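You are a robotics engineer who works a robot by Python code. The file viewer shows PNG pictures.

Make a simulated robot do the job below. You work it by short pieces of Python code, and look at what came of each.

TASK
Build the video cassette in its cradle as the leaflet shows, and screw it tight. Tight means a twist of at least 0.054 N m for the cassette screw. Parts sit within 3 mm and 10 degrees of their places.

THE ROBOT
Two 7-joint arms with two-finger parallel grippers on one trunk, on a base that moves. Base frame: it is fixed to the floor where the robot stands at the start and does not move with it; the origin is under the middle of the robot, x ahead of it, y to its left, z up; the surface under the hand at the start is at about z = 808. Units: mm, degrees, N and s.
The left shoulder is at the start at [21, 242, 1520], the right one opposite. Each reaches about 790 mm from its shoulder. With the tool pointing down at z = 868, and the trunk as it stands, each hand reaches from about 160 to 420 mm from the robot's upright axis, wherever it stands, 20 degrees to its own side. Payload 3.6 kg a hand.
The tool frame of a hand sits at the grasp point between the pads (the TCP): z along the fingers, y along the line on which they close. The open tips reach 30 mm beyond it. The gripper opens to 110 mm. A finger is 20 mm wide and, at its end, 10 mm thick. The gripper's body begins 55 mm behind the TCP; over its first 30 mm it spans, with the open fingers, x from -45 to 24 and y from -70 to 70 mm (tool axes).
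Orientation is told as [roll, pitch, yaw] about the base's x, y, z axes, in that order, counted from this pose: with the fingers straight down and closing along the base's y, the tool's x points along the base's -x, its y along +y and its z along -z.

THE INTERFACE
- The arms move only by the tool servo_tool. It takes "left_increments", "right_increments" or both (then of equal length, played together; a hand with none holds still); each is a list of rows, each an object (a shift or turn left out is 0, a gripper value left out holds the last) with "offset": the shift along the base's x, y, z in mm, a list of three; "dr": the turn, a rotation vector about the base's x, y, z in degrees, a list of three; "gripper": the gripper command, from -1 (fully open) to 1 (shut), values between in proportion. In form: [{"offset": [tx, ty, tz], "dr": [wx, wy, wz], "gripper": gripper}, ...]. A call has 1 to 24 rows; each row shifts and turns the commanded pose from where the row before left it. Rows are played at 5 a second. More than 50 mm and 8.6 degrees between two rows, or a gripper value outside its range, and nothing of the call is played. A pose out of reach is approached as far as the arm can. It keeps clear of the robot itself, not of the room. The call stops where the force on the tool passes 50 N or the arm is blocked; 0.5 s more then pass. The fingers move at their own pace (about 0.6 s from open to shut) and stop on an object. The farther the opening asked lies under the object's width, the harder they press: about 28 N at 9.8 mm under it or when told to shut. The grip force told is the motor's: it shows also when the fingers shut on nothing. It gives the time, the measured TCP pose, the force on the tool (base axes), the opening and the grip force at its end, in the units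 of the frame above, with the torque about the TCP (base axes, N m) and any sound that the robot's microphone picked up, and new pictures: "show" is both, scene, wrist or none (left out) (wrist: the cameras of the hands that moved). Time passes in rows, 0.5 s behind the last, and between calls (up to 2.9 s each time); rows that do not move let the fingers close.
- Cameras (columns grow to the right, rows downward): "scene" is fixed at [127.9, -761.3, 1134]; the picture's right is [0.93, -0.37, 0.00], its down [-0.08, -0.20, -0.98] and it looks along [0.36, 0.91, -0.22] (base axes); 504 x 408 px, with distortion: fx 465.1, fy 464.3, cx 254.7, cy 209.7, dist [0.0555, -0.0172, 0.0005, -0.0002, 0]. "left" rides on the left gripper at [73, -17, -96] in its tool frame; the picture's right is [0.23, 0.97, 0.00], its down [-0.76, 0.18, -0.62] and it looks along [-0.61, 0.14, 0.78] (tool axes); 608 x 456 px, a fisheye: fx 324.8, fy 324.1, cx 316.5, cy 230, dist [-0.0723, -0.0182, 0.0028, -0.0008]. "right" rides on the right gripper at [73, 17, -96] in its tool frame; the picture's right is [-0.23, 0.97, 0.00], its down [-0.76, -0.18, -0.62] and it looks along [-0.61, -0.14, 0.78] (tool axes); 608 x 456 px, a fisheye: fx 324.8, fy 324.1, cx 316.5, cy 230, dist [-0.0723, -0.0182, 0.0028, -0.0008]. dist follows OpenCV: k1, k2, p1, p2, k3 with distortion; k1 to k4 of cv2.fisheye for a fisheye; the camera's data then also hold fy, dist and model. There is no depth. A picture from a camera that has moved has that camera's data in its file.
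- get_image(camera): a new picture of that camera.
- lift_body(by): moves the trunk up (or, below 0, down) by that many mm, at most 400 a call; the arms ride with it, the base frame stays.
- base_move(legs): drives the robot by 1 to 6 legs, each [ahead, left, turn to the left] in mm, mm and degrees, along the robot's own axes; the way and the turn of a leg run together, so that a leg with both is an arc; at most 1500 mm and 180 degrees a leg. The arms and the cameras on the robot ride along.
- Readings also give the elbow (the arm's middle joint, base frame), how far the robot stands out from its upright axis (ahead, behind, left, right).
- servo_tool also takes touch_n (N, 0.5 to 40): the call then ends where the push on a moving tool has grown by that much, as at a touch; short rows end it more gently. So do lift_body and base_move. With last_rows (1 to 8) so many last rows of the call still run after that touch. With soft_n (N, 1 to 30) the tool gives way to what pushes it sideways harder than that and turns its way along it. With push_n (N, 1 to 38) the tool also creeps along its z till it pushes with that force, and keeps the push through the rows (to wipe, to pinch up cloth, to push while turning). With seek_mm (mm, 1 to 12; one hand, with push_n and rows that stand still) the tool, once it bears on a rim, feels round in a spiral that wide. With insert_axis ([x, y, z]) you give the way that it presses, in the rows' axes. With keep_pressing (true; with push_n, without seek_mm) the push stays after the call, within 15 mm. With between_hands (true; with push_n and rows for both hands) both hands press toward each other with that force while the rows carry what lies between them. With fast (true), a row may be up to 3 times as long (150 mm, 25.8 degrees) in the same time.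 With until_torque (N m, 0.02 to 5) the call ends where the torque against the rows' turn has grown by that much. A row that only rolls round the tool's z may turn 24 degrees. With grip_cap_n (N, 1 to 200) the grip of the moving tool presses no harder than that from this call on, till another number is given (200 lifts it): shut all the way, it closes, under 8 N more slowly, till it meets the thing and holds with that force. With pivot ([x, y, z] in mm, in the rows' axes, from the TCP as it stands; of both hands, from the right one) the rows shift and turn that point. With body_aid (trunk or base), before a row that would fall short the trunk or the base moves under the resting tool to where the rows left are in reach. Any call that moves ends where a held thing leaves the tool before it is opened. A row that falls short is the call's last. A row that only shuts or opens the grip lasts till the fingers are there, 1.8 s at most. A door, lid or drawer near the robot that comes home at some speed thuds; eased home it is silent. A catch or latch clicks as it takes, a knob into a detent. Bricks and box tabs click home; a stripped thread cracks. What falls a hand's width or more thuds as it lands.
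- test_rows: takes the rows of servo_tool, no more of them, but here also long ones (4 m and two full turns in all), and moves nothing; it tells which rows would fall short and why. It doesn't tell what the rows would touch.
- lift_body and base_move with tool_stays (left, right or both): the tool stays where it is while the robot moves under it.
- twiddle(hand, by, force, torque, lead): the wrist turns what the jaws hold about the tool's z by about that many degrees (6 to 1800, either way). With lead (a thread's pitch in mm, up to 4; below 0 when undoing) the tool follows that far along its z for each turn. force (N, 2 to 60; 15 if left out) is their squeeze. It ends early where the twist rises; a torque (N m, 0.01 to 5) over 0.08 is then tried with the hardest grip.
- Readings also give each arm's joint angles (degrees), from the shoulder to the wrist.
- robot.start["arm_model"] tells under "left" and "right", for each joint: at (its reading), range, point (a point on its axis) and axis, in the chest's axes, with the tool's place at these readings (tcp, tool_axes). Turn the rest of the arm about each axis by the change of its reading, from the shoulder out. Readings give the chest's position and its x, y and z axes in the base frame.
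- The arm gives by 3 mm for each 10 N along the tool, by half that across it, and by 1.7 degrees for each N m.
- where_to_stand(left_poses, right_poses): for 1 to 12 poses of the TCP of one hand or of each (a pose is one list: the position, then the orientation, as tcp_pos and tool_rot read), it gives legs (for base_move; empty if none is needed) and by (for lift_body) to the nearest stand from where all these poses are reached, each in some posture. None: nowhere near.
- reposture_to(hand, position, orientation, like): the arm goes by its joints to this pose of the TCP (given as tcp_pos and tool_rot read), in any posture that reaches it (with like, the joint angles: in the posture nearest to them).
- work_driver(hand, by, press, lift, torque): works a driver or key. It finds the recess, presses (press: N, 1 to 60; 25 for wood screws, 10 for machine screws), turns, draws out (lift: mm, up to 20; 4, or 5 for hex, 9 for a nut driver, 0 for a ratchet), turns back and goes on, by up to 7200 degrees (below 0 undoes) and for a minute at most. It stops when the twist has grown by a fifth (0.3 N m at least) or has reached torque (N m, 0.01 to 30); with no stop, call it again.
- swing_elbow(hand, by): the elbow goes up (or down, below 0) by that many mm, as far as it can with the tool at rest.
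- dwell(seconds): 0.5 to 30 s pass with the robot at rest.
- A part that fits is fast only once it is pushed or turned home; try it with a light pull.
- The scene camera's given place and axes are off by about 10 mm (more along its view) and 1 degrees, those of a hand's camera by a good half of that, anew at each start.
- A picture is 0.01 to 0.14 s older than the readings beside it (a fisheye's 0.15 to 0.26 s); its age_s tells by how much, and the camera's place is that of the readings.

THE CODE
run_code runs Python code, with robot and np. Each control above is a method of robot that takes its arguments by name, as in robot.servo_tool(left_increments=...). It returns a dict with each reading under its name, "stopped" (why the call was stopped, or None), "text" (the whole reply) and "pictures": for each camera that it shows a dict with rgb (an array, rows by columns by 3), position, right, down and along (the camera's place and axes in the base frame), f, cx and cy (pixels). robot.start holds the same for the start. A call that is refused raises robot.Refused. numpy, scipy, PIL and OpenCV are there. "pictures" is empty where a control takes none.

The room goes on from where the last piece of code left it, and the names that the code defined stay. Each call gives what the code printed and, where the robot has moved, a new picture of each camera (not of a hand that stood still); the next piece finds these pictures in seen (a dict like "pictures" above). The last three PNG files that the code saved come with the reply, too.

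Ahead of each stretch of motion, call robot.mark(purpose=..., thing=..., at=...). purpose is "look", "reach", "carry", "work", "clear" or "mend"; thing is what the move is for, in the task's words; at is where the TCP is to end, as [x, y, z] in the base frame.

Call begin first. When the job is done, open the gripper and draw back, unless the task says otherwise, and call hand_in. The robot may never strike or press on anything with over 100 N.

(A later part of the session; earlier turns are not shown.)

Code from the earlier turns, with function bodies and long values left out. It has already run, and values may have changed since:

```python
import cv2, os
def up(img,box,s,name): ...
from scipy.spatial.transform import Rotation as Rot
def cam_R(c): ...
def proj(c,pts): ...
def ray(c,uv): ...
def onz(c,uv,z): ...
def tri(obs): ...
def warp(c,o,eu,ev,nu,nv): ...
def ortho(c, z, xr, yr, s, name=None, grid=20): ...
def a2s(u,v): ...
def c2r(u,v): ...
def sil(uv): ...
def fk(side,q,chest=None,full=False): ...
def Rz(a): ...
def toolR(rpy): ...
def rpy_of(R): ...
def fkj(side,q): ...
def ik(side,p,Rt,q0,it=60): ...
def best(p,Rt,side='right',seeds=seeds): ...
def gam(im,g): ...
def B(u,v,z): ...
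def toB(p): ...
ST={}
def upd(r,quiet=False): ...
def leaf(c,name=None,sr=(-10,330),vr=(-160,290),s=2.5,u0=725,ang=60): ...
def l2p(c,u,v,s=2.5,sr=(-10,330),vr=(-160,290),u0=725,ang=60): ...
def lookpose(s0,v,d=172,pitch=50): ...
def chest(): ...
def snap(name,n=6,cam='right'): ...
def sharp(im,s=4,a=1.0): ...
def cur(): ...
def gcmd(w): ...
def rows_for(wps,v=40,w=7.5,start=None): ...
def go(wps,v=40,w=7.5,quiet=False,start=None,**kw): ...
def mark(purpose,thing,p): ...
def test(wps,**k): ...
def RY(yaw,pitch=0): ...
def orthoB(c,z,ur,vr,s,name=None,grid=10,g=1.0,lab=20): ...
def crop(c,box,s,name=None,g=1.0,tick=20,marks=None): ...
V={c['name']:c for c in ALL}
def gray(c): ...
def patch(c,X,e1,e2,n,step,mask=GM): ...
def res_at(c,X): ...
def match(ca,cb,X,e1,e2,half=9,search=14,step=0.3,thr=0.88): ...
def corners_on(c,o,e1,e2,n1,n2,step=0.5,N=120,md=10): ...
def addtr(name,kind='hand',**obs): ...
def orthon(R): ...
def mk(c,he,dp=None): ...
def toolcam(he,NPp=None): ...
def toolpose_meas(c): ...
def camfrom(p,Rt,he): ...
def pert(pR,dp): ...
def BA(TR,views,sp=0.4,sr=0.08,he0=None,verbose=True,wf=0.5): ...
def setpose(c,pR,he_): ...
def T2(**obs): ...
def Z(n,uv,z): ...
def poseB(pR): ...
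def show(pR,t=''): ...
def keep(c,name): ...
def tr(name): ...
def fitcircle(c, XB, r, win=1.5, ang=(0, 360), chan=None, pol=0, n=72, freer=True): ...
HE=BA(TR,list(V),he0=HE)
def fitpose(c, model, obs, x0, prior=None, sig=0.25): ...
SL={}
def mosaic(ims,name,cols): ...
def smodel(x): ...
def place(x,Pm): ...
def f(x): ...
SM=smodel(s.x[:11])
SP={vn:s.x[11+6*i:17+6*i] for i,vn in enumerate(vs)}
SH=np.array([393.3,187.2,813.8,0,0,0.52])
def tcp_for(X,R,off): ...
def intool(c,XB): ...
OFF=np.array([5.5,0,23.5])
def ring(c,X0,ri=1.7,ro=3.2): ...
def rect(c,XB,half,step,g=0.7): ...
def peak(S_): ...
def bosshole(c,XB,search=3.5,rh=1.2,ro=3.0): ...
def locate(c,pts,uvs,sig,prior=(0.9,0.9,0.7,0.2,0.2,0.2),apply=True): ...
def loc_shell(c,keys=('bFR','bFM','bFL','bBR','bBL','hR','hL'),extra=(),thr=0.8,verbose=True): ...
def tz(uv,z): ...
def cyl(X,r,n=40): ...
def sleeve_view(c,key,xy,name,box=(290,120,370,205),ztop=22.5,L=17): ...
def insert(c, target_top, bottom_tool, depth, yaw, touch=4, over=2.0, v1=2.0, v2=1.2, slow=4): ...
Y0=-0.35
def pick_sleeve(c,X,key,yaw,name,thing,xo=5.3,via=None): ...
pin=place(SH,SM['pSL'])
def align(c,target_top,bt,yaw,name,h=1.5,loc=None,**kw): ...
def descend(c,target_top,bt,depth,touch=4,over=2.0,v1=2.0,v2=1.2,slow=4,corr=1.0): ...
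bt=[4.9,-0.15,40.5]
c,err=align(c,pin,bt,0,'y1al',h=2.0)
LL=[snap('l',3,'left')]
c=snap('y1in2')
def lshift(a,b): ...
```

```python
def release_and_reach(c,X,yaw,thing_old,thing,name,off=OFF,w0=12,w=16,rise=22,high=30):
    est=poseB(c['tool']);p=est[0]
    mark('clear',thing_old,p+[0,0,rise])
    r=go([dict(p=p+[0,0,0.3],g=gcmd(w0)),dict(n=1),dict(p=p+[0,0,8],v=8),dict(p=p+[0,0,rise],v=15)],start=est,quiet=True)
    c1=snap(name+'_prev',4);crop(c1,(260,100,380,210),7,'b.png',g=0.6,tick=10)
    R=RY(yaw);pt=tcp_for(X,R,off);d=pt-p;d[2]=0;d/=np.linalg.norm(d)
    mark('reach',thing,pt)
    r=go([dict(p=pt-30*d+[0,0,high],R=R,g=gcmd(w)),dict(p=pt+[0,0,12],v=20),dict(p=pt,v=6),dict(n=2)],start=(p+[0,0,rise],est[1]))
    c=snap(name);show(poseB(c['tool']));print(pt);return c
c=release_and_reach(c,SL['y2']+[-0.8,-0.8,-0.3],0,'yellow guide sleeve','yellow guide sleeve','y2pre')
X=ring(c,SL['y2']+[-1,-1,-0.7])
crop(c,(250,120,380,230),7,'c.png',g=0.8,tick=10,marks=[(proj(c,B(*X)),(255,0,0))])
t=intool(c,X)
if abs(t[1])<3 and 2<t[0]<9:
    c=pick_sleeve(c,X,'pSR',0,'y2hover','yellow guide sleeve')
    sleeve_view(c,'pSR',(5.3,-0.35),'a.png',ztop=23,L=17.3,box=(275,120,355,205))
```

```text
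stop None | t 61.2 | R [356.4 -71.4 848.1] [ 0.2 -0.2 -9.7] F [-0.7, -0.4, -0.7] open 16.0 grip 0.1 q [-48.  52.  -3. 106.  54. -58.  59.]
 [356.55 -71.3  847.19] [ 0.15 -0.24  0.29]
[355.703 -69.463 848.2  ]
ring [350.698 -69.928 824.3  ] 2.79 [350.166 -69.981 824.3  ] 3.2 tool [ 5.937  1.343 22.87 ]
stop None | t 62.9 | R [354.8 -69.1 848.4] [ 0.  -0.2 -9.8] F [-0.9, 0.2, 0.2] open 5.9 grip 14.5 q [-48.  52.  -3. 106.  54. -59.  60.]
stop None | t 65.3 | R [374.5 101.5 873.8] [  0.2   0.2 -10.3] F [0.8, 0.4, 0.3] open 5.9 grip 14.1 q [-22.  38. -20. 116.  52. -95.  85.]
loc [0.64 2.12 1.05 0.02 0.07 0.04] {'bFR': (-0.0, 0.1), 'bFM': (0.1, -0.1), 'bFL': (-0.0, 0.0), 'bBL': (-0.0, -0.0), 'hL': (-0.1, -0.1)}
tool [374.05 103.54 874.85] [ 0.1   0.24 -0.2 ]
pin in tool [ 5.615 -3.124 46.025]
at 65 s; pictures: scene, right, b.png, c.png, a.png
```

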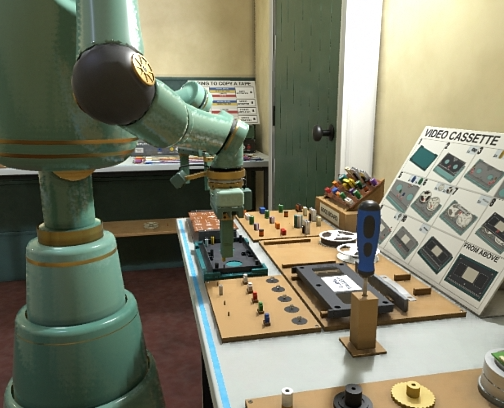

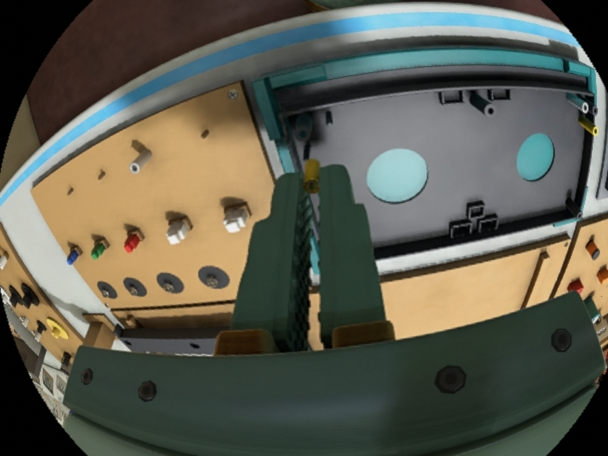

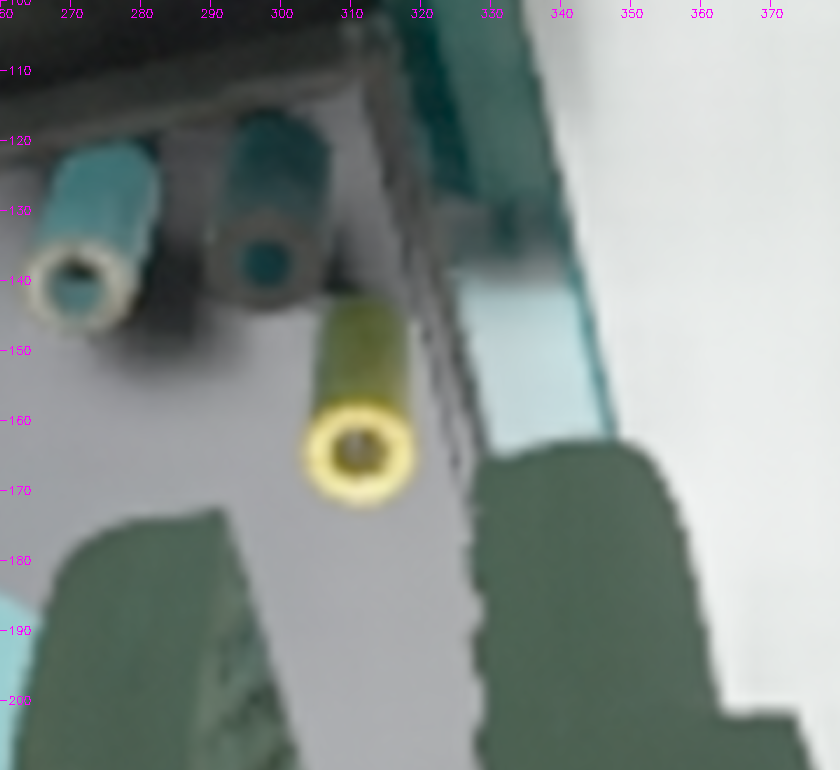

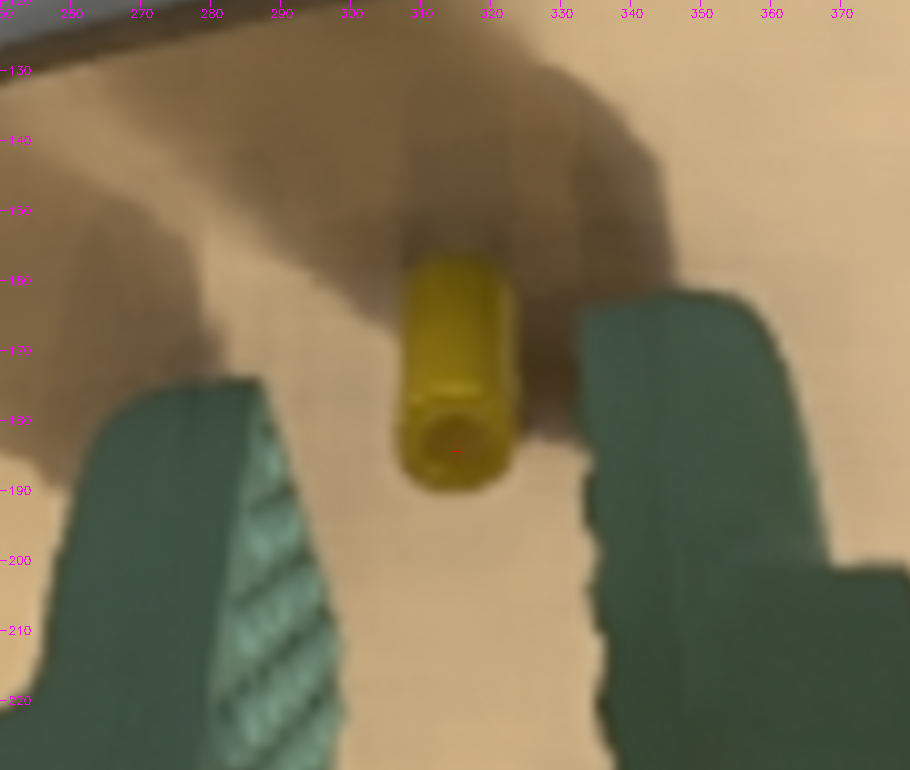

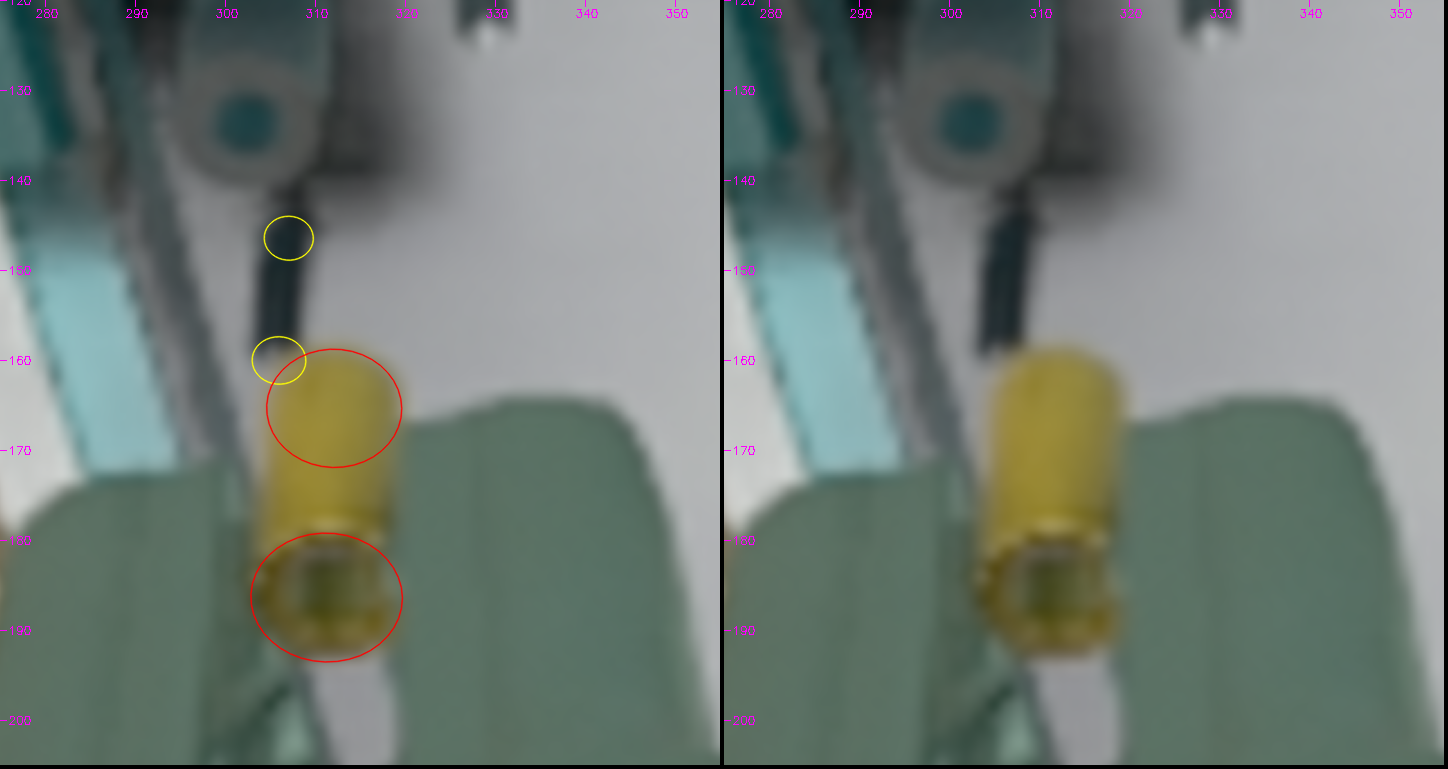

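```python
pin=place(SH,SM['pSR']);bt=[5.6,-0.4,40.3]
mark('carry','yellow guide sleeve',tcp_for(pin-[0,0,15],RY(0),bt))
c,err=align(c,pin,bt,0,'y2al',h=2.3)
if np.hypot(*err[:2])<1.6:
    r=descend(c,pin,bt,15,corr=0.9)
    c=snap('y2in');loc_shell(c);print('pin in tool',intool(c,pin),ST['right_torque'])
sleeve_view(c,'pSR',(5.6,-0.4),'a.png',box=(275,130,365,215),ztop=23,L=17.3)
```

```text
shift [-0.22 -2.63 -3.41]
stop None | t 66.2 | R [373.3  98.2 871.8] [ 0.1 -0.3 -9.7] F [-0.6, 0.6, 0.6] open 5.9 grip 14.9 q [-23.  38. -20. 116.  51. -93.  84.]
loc [-0.4   1.77  0.66  0.03  0.12  0.02] {'bFR': (-0.0, 0.0), 'bFM': (0.1, -0.1), 'bFL': (-0.0, 0.1), 'bBL': (-0.0, -0.0), 'hL': (-0.1, -0.2)}
tool [372.91 100.4  871.76] [ 0.05 -0.25  0.34]
left error [ 0.75  0.51 -2.6 ]
stop stopped in row 16 (right hand): the force on the tool changed by as much as was asked; the commanded pose now lies on the row's line, as far along as the tool got | t 69.9 | R [373.7  99.  854.4] [ 0.  -0.3 -9.7] F [-0.2, 0.5, 2.7] open 5.9 grip 14.4 q [-22.  37. -21. 112.  49. -90.  82.]
loc [ 0.72  1.25  0.63 -0.01  0.03 -0.02] {'bFR': (0.0, 0.1), 'bFM': (0.1, -0.1), 'bBL': (-0.1, 0.1), 'hL': (0.1, -0.2)}
tool [373.53 100.51 854.57] [-0.09 -0.27  0.2 ]
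pin in tool [ 5.419  0.067 25.701] [0.0, 0.01, 0.02]
at 70 s; pictures: scene, right, a.png
```

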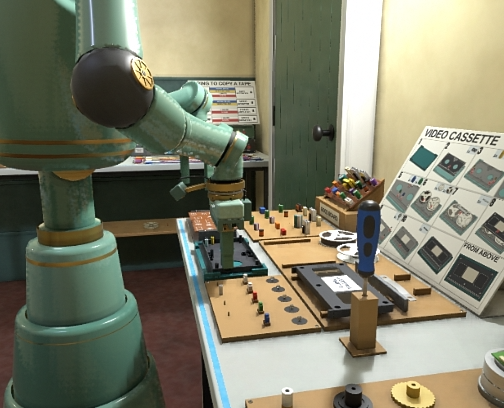

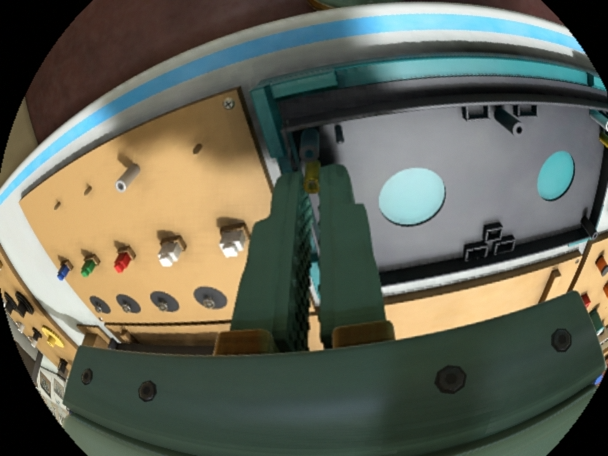

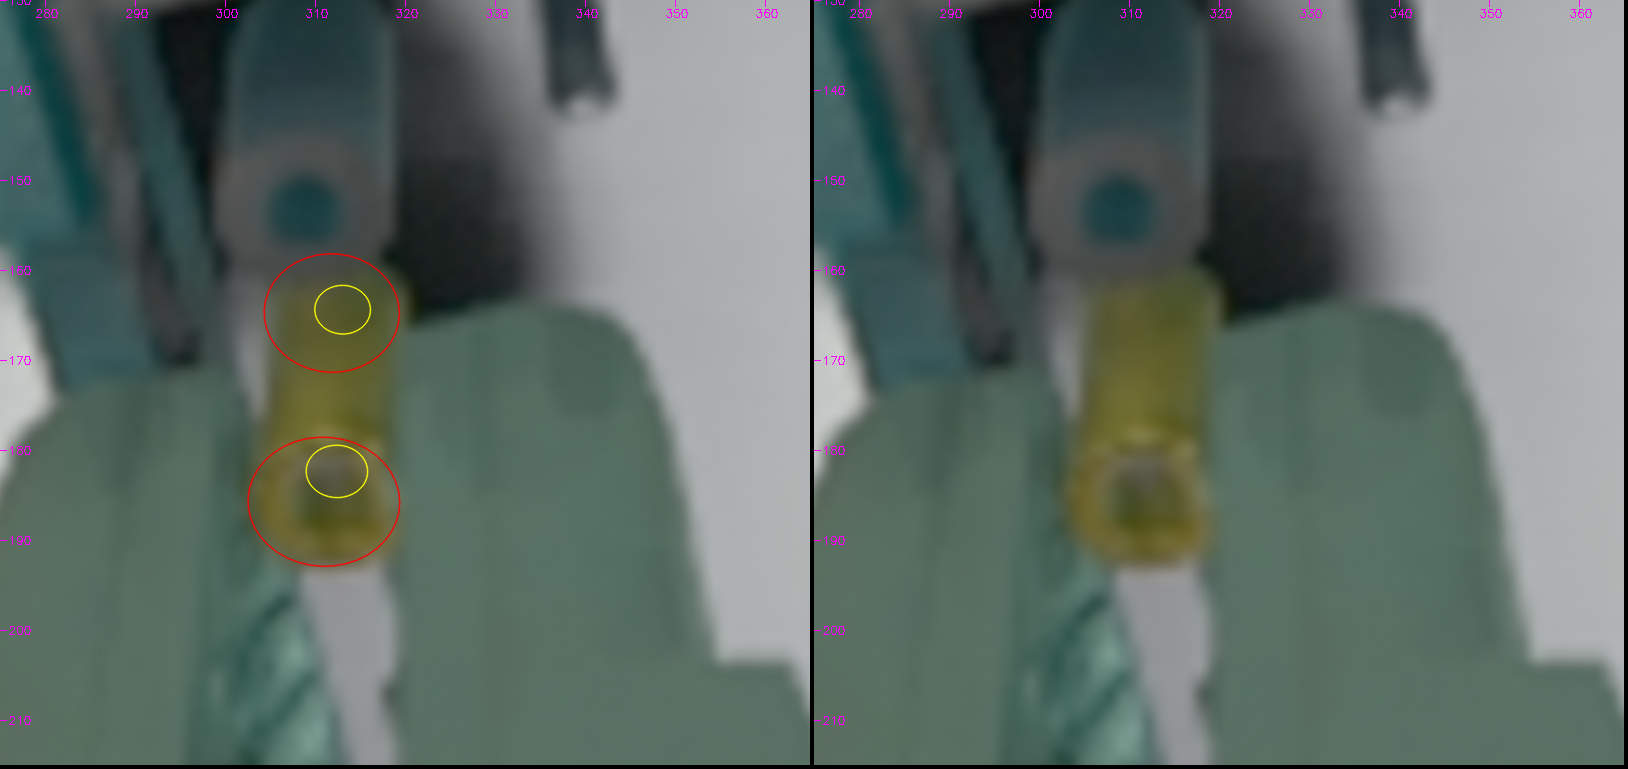

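```python
CMD={'R':poseB(c['tool'])[1]}
_go=go
def go(wps,v=40,w=7.5,quiet=False,start=None,**kw):
    p=(start if start is not None else cur())[0]
    r=_go(wps,v,w,quiet,start=(p,CMD['R']),**kw)
    for wp in wps:
        if 'R' in wp: CMD['R']=wp['R']
    return r
BIAS=np.array([0.7,1.4,0.7])
_keep=keep
def keep(c,name):
    d=_keep(c,name);p,R=d['tool'];setpose(d,(p+B(*BIAS),R),HE);return d
c=release_and_reach(c,SL['s2'],45,'yellow guide sleeve','silver guide sleeve','s2pre',off=[4.8,Y0,23.3])
X=ring(c,SL['s2'],ri=3.15)
crop(c,(250,120,380,230),7,'c.png',g=0.8,tick=10,marks=[(proj(c,B(*X)),(255,0,0))])
t=intool(c,X)
if abs(t[1])<3 and 2<t[0]<8:
    c=pick_sleeve(c,X,'pFR',90,'s2hover','silver guide sleeve',xo=4.8)
    sleeve_view(c,'pFR',(4.8,-0.35),'a.png',ztop=23,L=17,box=(275,120,355,205))
```

```text
stop None | t 73.9 | R [352.9  13.9 846.1] [ 0.1 -0.1 35. ] F [0.6, 0.8, -0.7] open 15.9 grip 0.1 q [-30.  56. -26. 112.  47. -66.  38.]
 [353.37  14.9  847.05] [ 0.1  -0.12 45.06]
[353.629  15.157 847.35 ]
ring [350.454  11.028 824.05 ] 2.43 [350.43  11.02 824.05] 2.44 tool [ 4.846 -0.71  22.987]
stop None | t 75.4 | R [352.5  14.4 846. ] [ 0.1 -0.2 35. ] F [0.7, -0.6, 1.0] open 5.5 grip 13.2 q [-30.  56. -26. 112.  47. -66.  38.]
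stop None | t 78.2 | R [353.9 117.1 873.9] [ 0.3  0.  80.1] F [-0.3, -0.5, -0.2] open 5.5 grip 13.5 q [-11.  50. -42. 118.  51. -88.  11.]
loc [ 0.54  1.5   0.34  0.01  0.05 -0.07] {'bFR': (-0.0, 0.1), 'bBR': (-0.0, -0.0), 'hR': (0.3, -0.1)}
tool [353.8  119.22 872.97] [ 0.35  0.04 90.01]
pin in tool [ 5.614 -0.103 44.132]
at 78 s; pictures: scene, right, b.png, c.png, a.png
```

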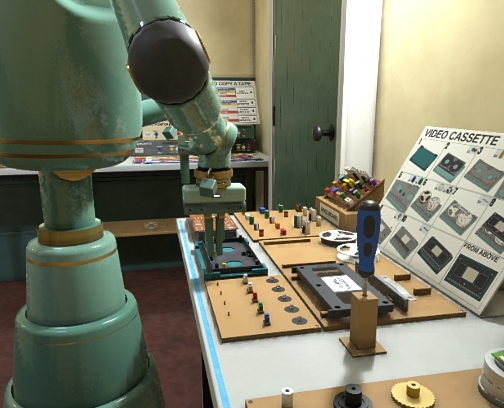

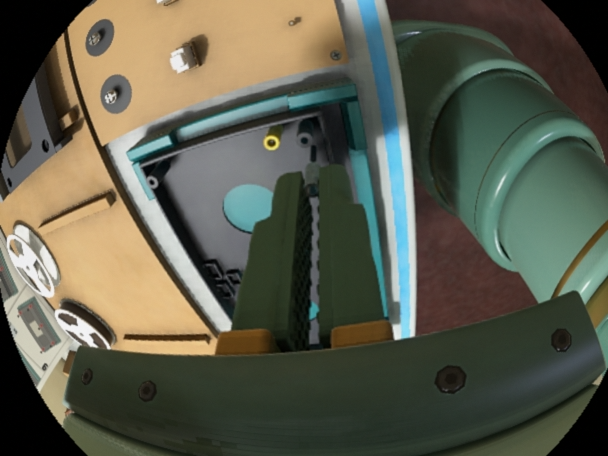

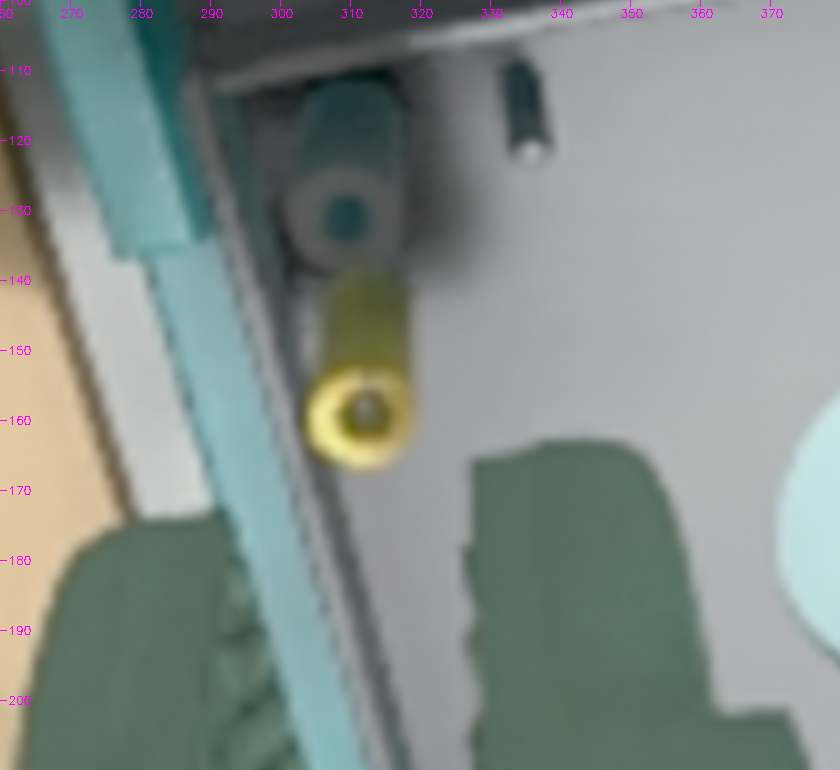

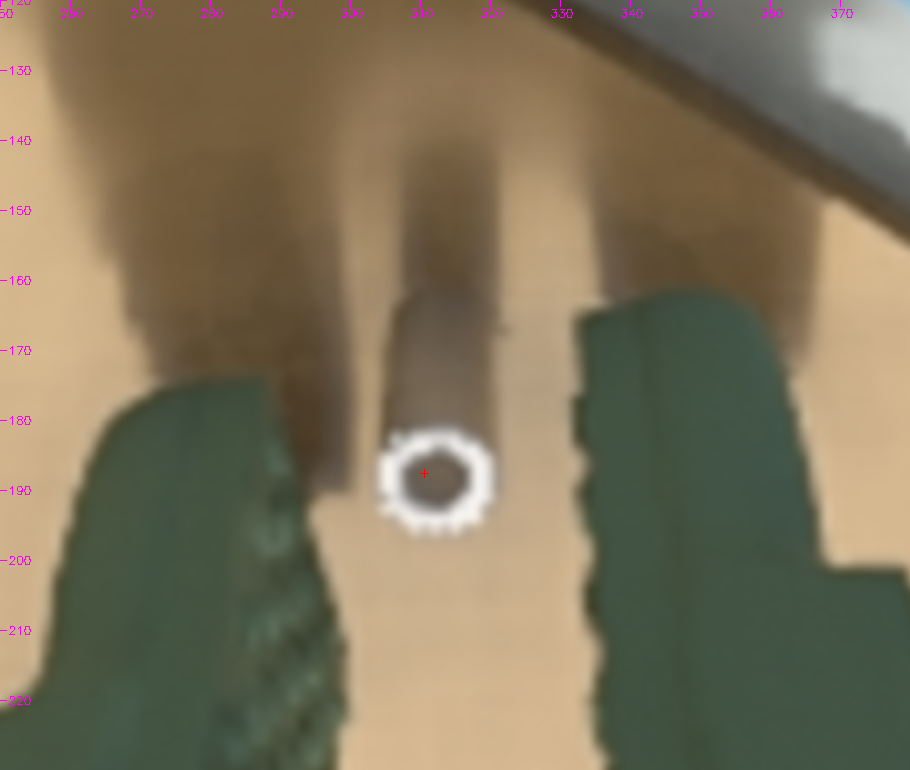

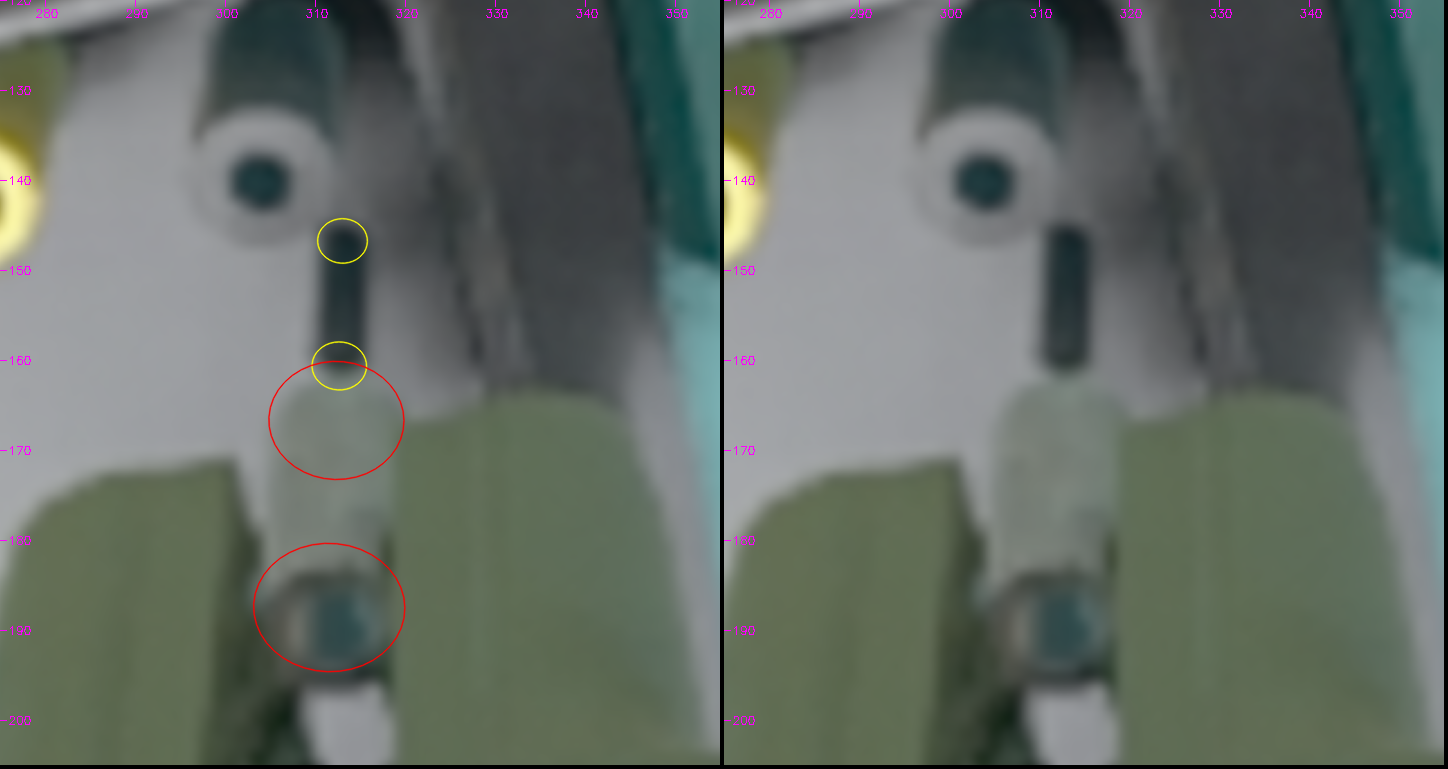

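```python
pin=place(SH,SM['pFR'])+[0,0.15,0];bt=[4.25,-0.15,39.9]
mark('carry','silver guide sleeve',tcp_for(pin-[0,0,15],RY(90),bt))
c,err=align(c,pin,bt,90,'s2al',h=2.3)
if np.hypot(*err[:2])<1.6:
    r=descend(c,pin,bt,15,corr=0.9)
    c=snap('s2in');loc_shell(c);print('pin in tool',intool(c,pin),ST['right_torque'])
sleeve_view(c,'pFR',(4.25,-0.15),'a.png',box=(275,130,365,215),ztop=23,L=17)
mosaic([crop(V['s2hover'],(150,25,220,95),10,g=0.9,tick=10),crop(V['y2hover'],(150,190,260,260),8,g=0.9,tick=10),crop(V['y1pre'],(390,200,520,280),6.5,g=0.9,tick=10),crop(V['y2in'],(50,235,140,290),10,g=0.9,tick=10)],'b.png',2)
```

```text
shift [-0.31 -1.24 -1.93]
stop None | t 78.9 | R [352.5 116.3 871.9] [ 0.3  0.1 80. ] F [-0.5, -0.5, 0.0] open 5.5 grip 13.3 q [-11.  50. -42. 118.  51. -87.  11.]
loc [-0.25  1.2   0.61  0.04 -0.02  0.07] {'bBR': (-0.0, 0.0), 'hR': (0.3, 0.1)}
tool [352.44 117.37 871.56] [ 0.28  0.08 90.03]
left error [ 1.23  0.66 -2.83]
stop stopped in row 16 (right hand): the force on the tool changed by as much as was asked; the commanded pose now lies on the row's line, as far along as the tool got | t 82.6 | R [353.1 117.8 854.4] [ 0.3  0.  80. ] F [0.0, -0.2, 1.1] open 5.5 grip 13.4 q [-10.  48. -43. 114.  49. -84.   9.]
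loc [ 0.56  0.35  1.15 -0.01 -0.08  0.05] {'bBR': (-0.0, 0.0), 'hR': (0.2, 0.1)}
tool [353.83 118.2  854.22] [ 0.25 -0.   90.03]
pin in tool [ 4.466  0.093 25.382] [0.05, 0.0, -0.01]
at 83 s; pictures: scene, right, a.png, b.png
```

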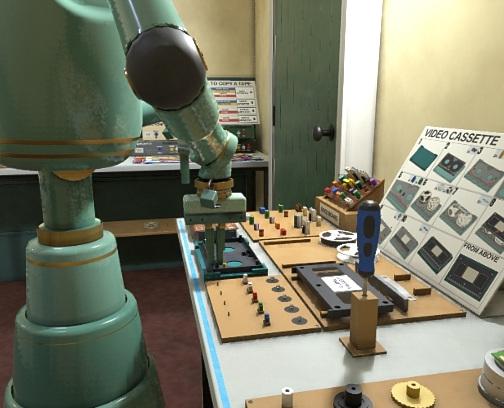

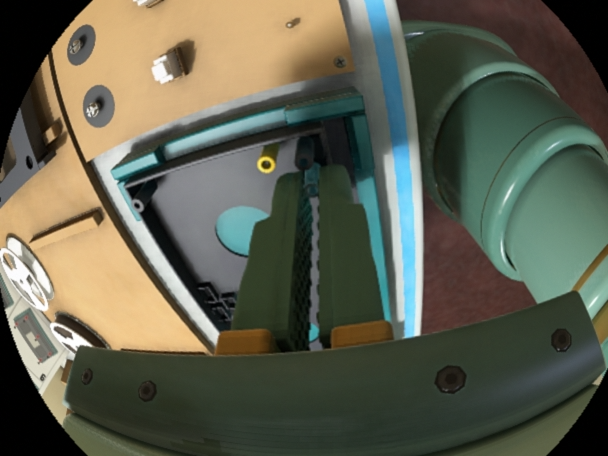

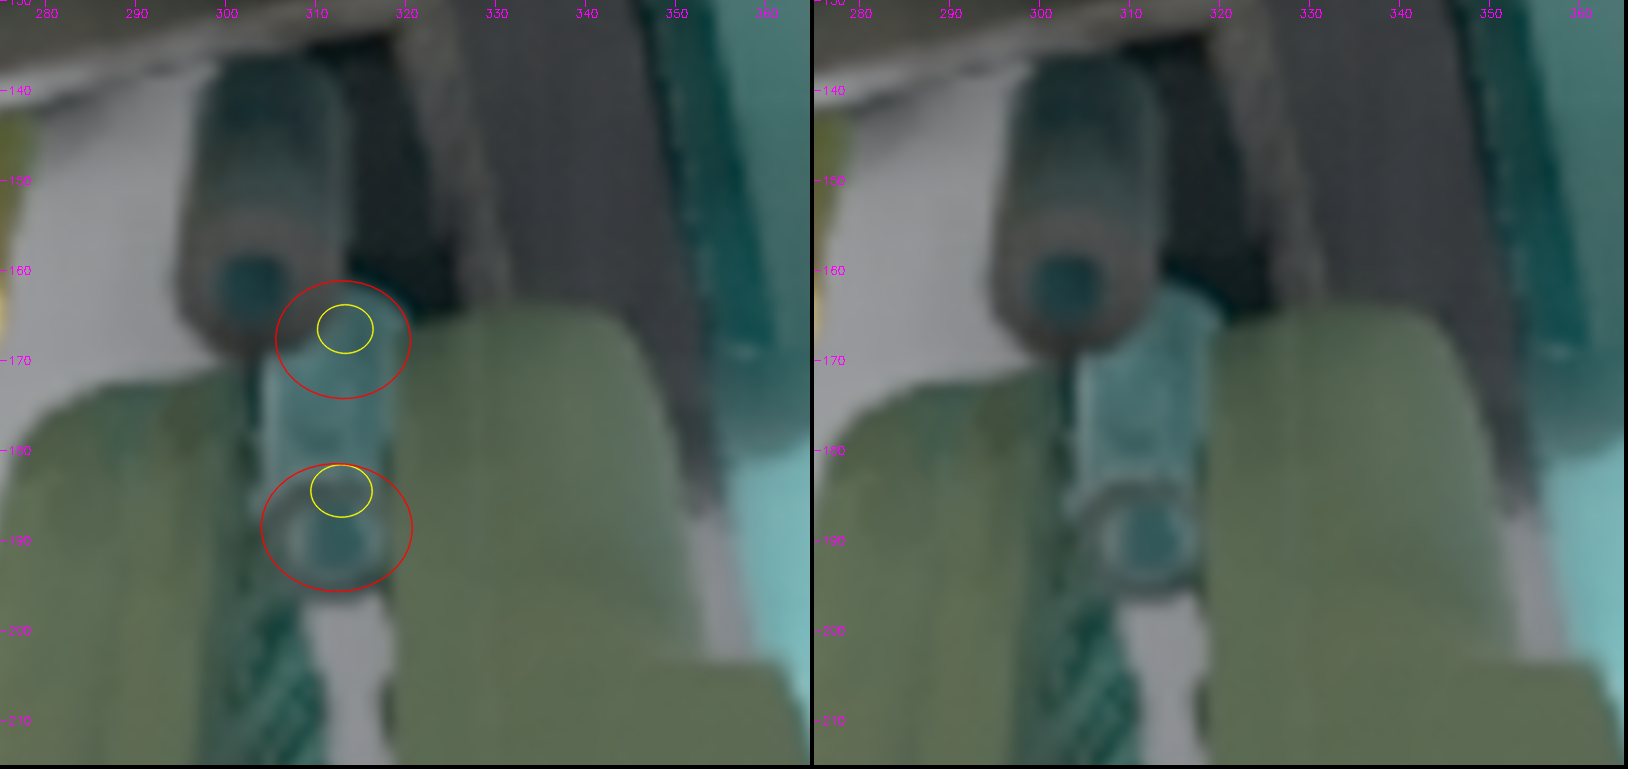

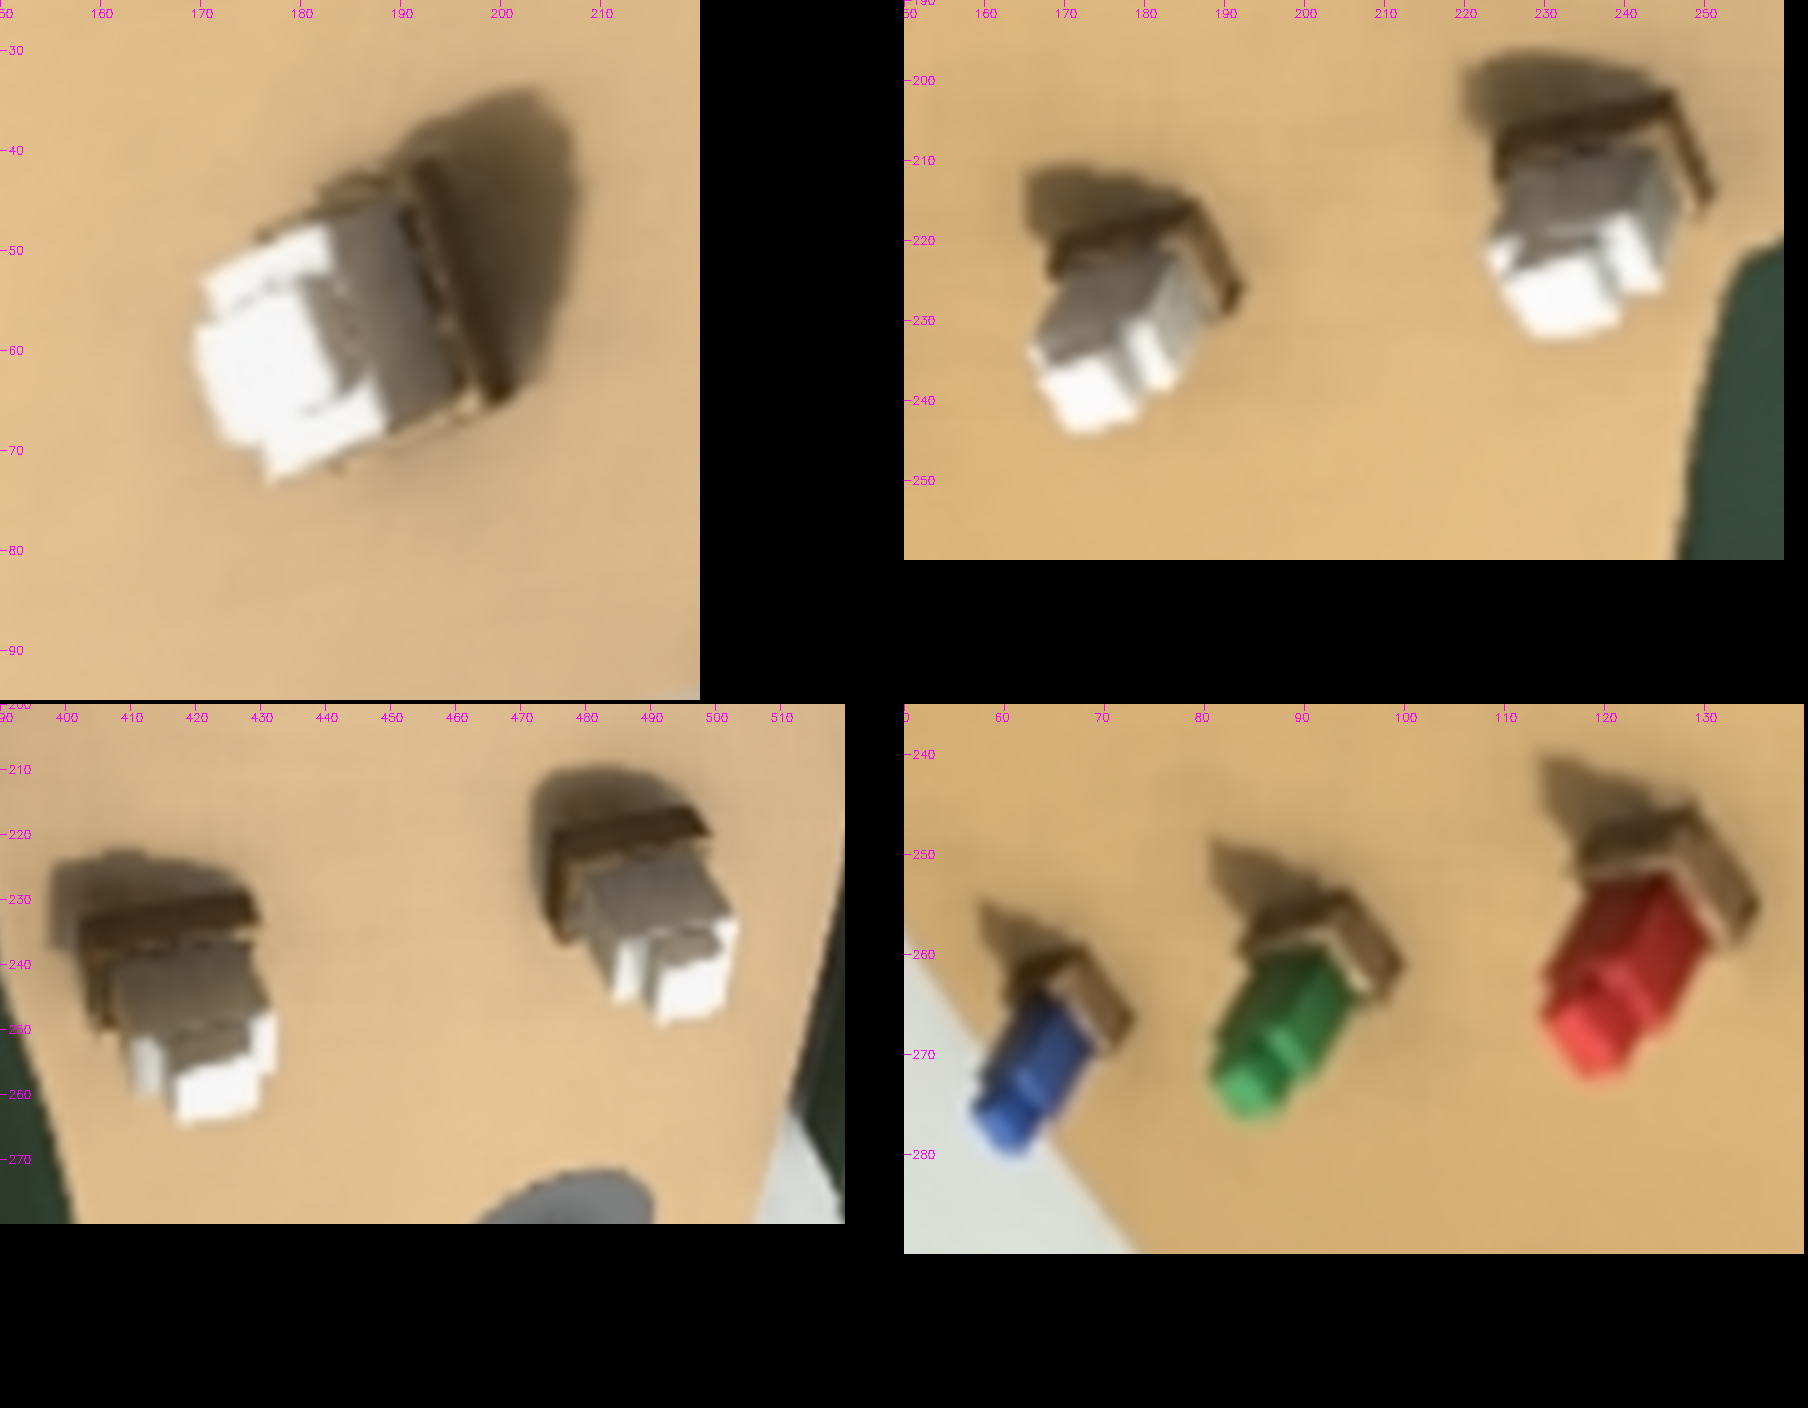

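```python
for n,a,b in [('body FL',(188.7,68.2),(240.5,216.5)),('body BL',(176.8,73.3),(244.8,226.5)),('body FR',(182.7,47.5),(222.6,220.6)),('knob FL',(183.8,64.5),(236.1,220.9)),('knob BL',(172.8,69.3),(239.5,230.3)),('knob BR',(169.5,57.5),(228.9,232.1))]:
    print(n,T2(s2hover=a,y2hover=b))
def shellortho(vn,xp,z,ar,br,s,g=0.5,marks=None,grid=5):
    c=V[vn];R=Rot.from_euler('xyz',xp[3:],degrees=True).as_matrix()
    f=np.asarray(c.get('f32',c['rgb']),np.float32);cc=dict(c,rgb=(255*(np.maximum(f,0)/255)**g).astype(np.float32))
    im=warp(cc,B(*place(xp,[ar[1],br[1],z])),B(*(R@[0,-1/s,0])),B(*(R@[-1/s,0,0])),int((br[1]-br[0])*s),int((ar[1]-ar[0])*s))
    lo,hi=np.percentile(im,[0.5,97]);im=np.clip((im-lo)/(hi-lo)*235+10,0,255).astype(np.uint8).copy()
    for a in np.arange(np.ceil(ar[0]/grid)*grid,ar[1],grid):
        cv2.putText(im,'%g'%a,(2,int((ar[1]-a)*s)+4),0,0.38,(255,0,255),1)
        for b in np.arange(np.ceil(br[0]/grid)*grid,br[1],grid): cv2.drawMarker(im,(int(round((br[1]-b)*s)),int(round((ar[1]-a)*s))),(255,0,255),cv2.MARKER_CROSS,3,1)
    for b in np.arange(np.ceil(br[0]/grid)*grid,br[1],grid): cv2.putText(im,'%g'%b,(int((br[1]-b)*s)-8,12),0,0.38,(255,0,255),1)
    return im
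mosaic([shellortho(vn,xp,3.5,(20,50),(-22,22),16) for vn,xp in[('shell0',SP['shell0']),('shellpre',SP['shellpre']),('shell90',SP['shell90']),('y2hover',SH),('y1hover',SH),('shellin',SH)]],'a.png',2)
mosaic([shellortho(vn,xp,3.5,(-52,-30),(-25,25),16) for vn,xp in[('shell0',SP['shell0']),('shellpre',SP['shellpre']),('shell90',SP['shell90']),('y2hover',SH),('y1hover',SH),('shellin',SH)]],'b.png',2)
```

```text
body FL (array([395.78,  58.35, 821.77]), [array([ 0.3, -0.3]), array([0.2, 0.3])])
body BL (array([402.02,  58.49, 822.24]), [array([-0.1,  0.1]), array([-0. , -0.1])])
body FR (array([395.62,  47.7 , 822.2 ]), [array([-0.,  0.]), array([-0., -0.])])
knob FL (array([396.79,  55.72, 823.46]), [array([ 0.2, -0.2]), array([0.1, 0.2])])
knob BL (array([402.14,  55.8 , 824.63]), [array([-0.1,  0.1]), array([-0. , -0.1])])
knob BR (array([401.72,  49.72, 825.1 ]), [array([-0.1,  0.1]), array([-0. , -0.1])])
at 83 s; pictures: a.png, b.png
```

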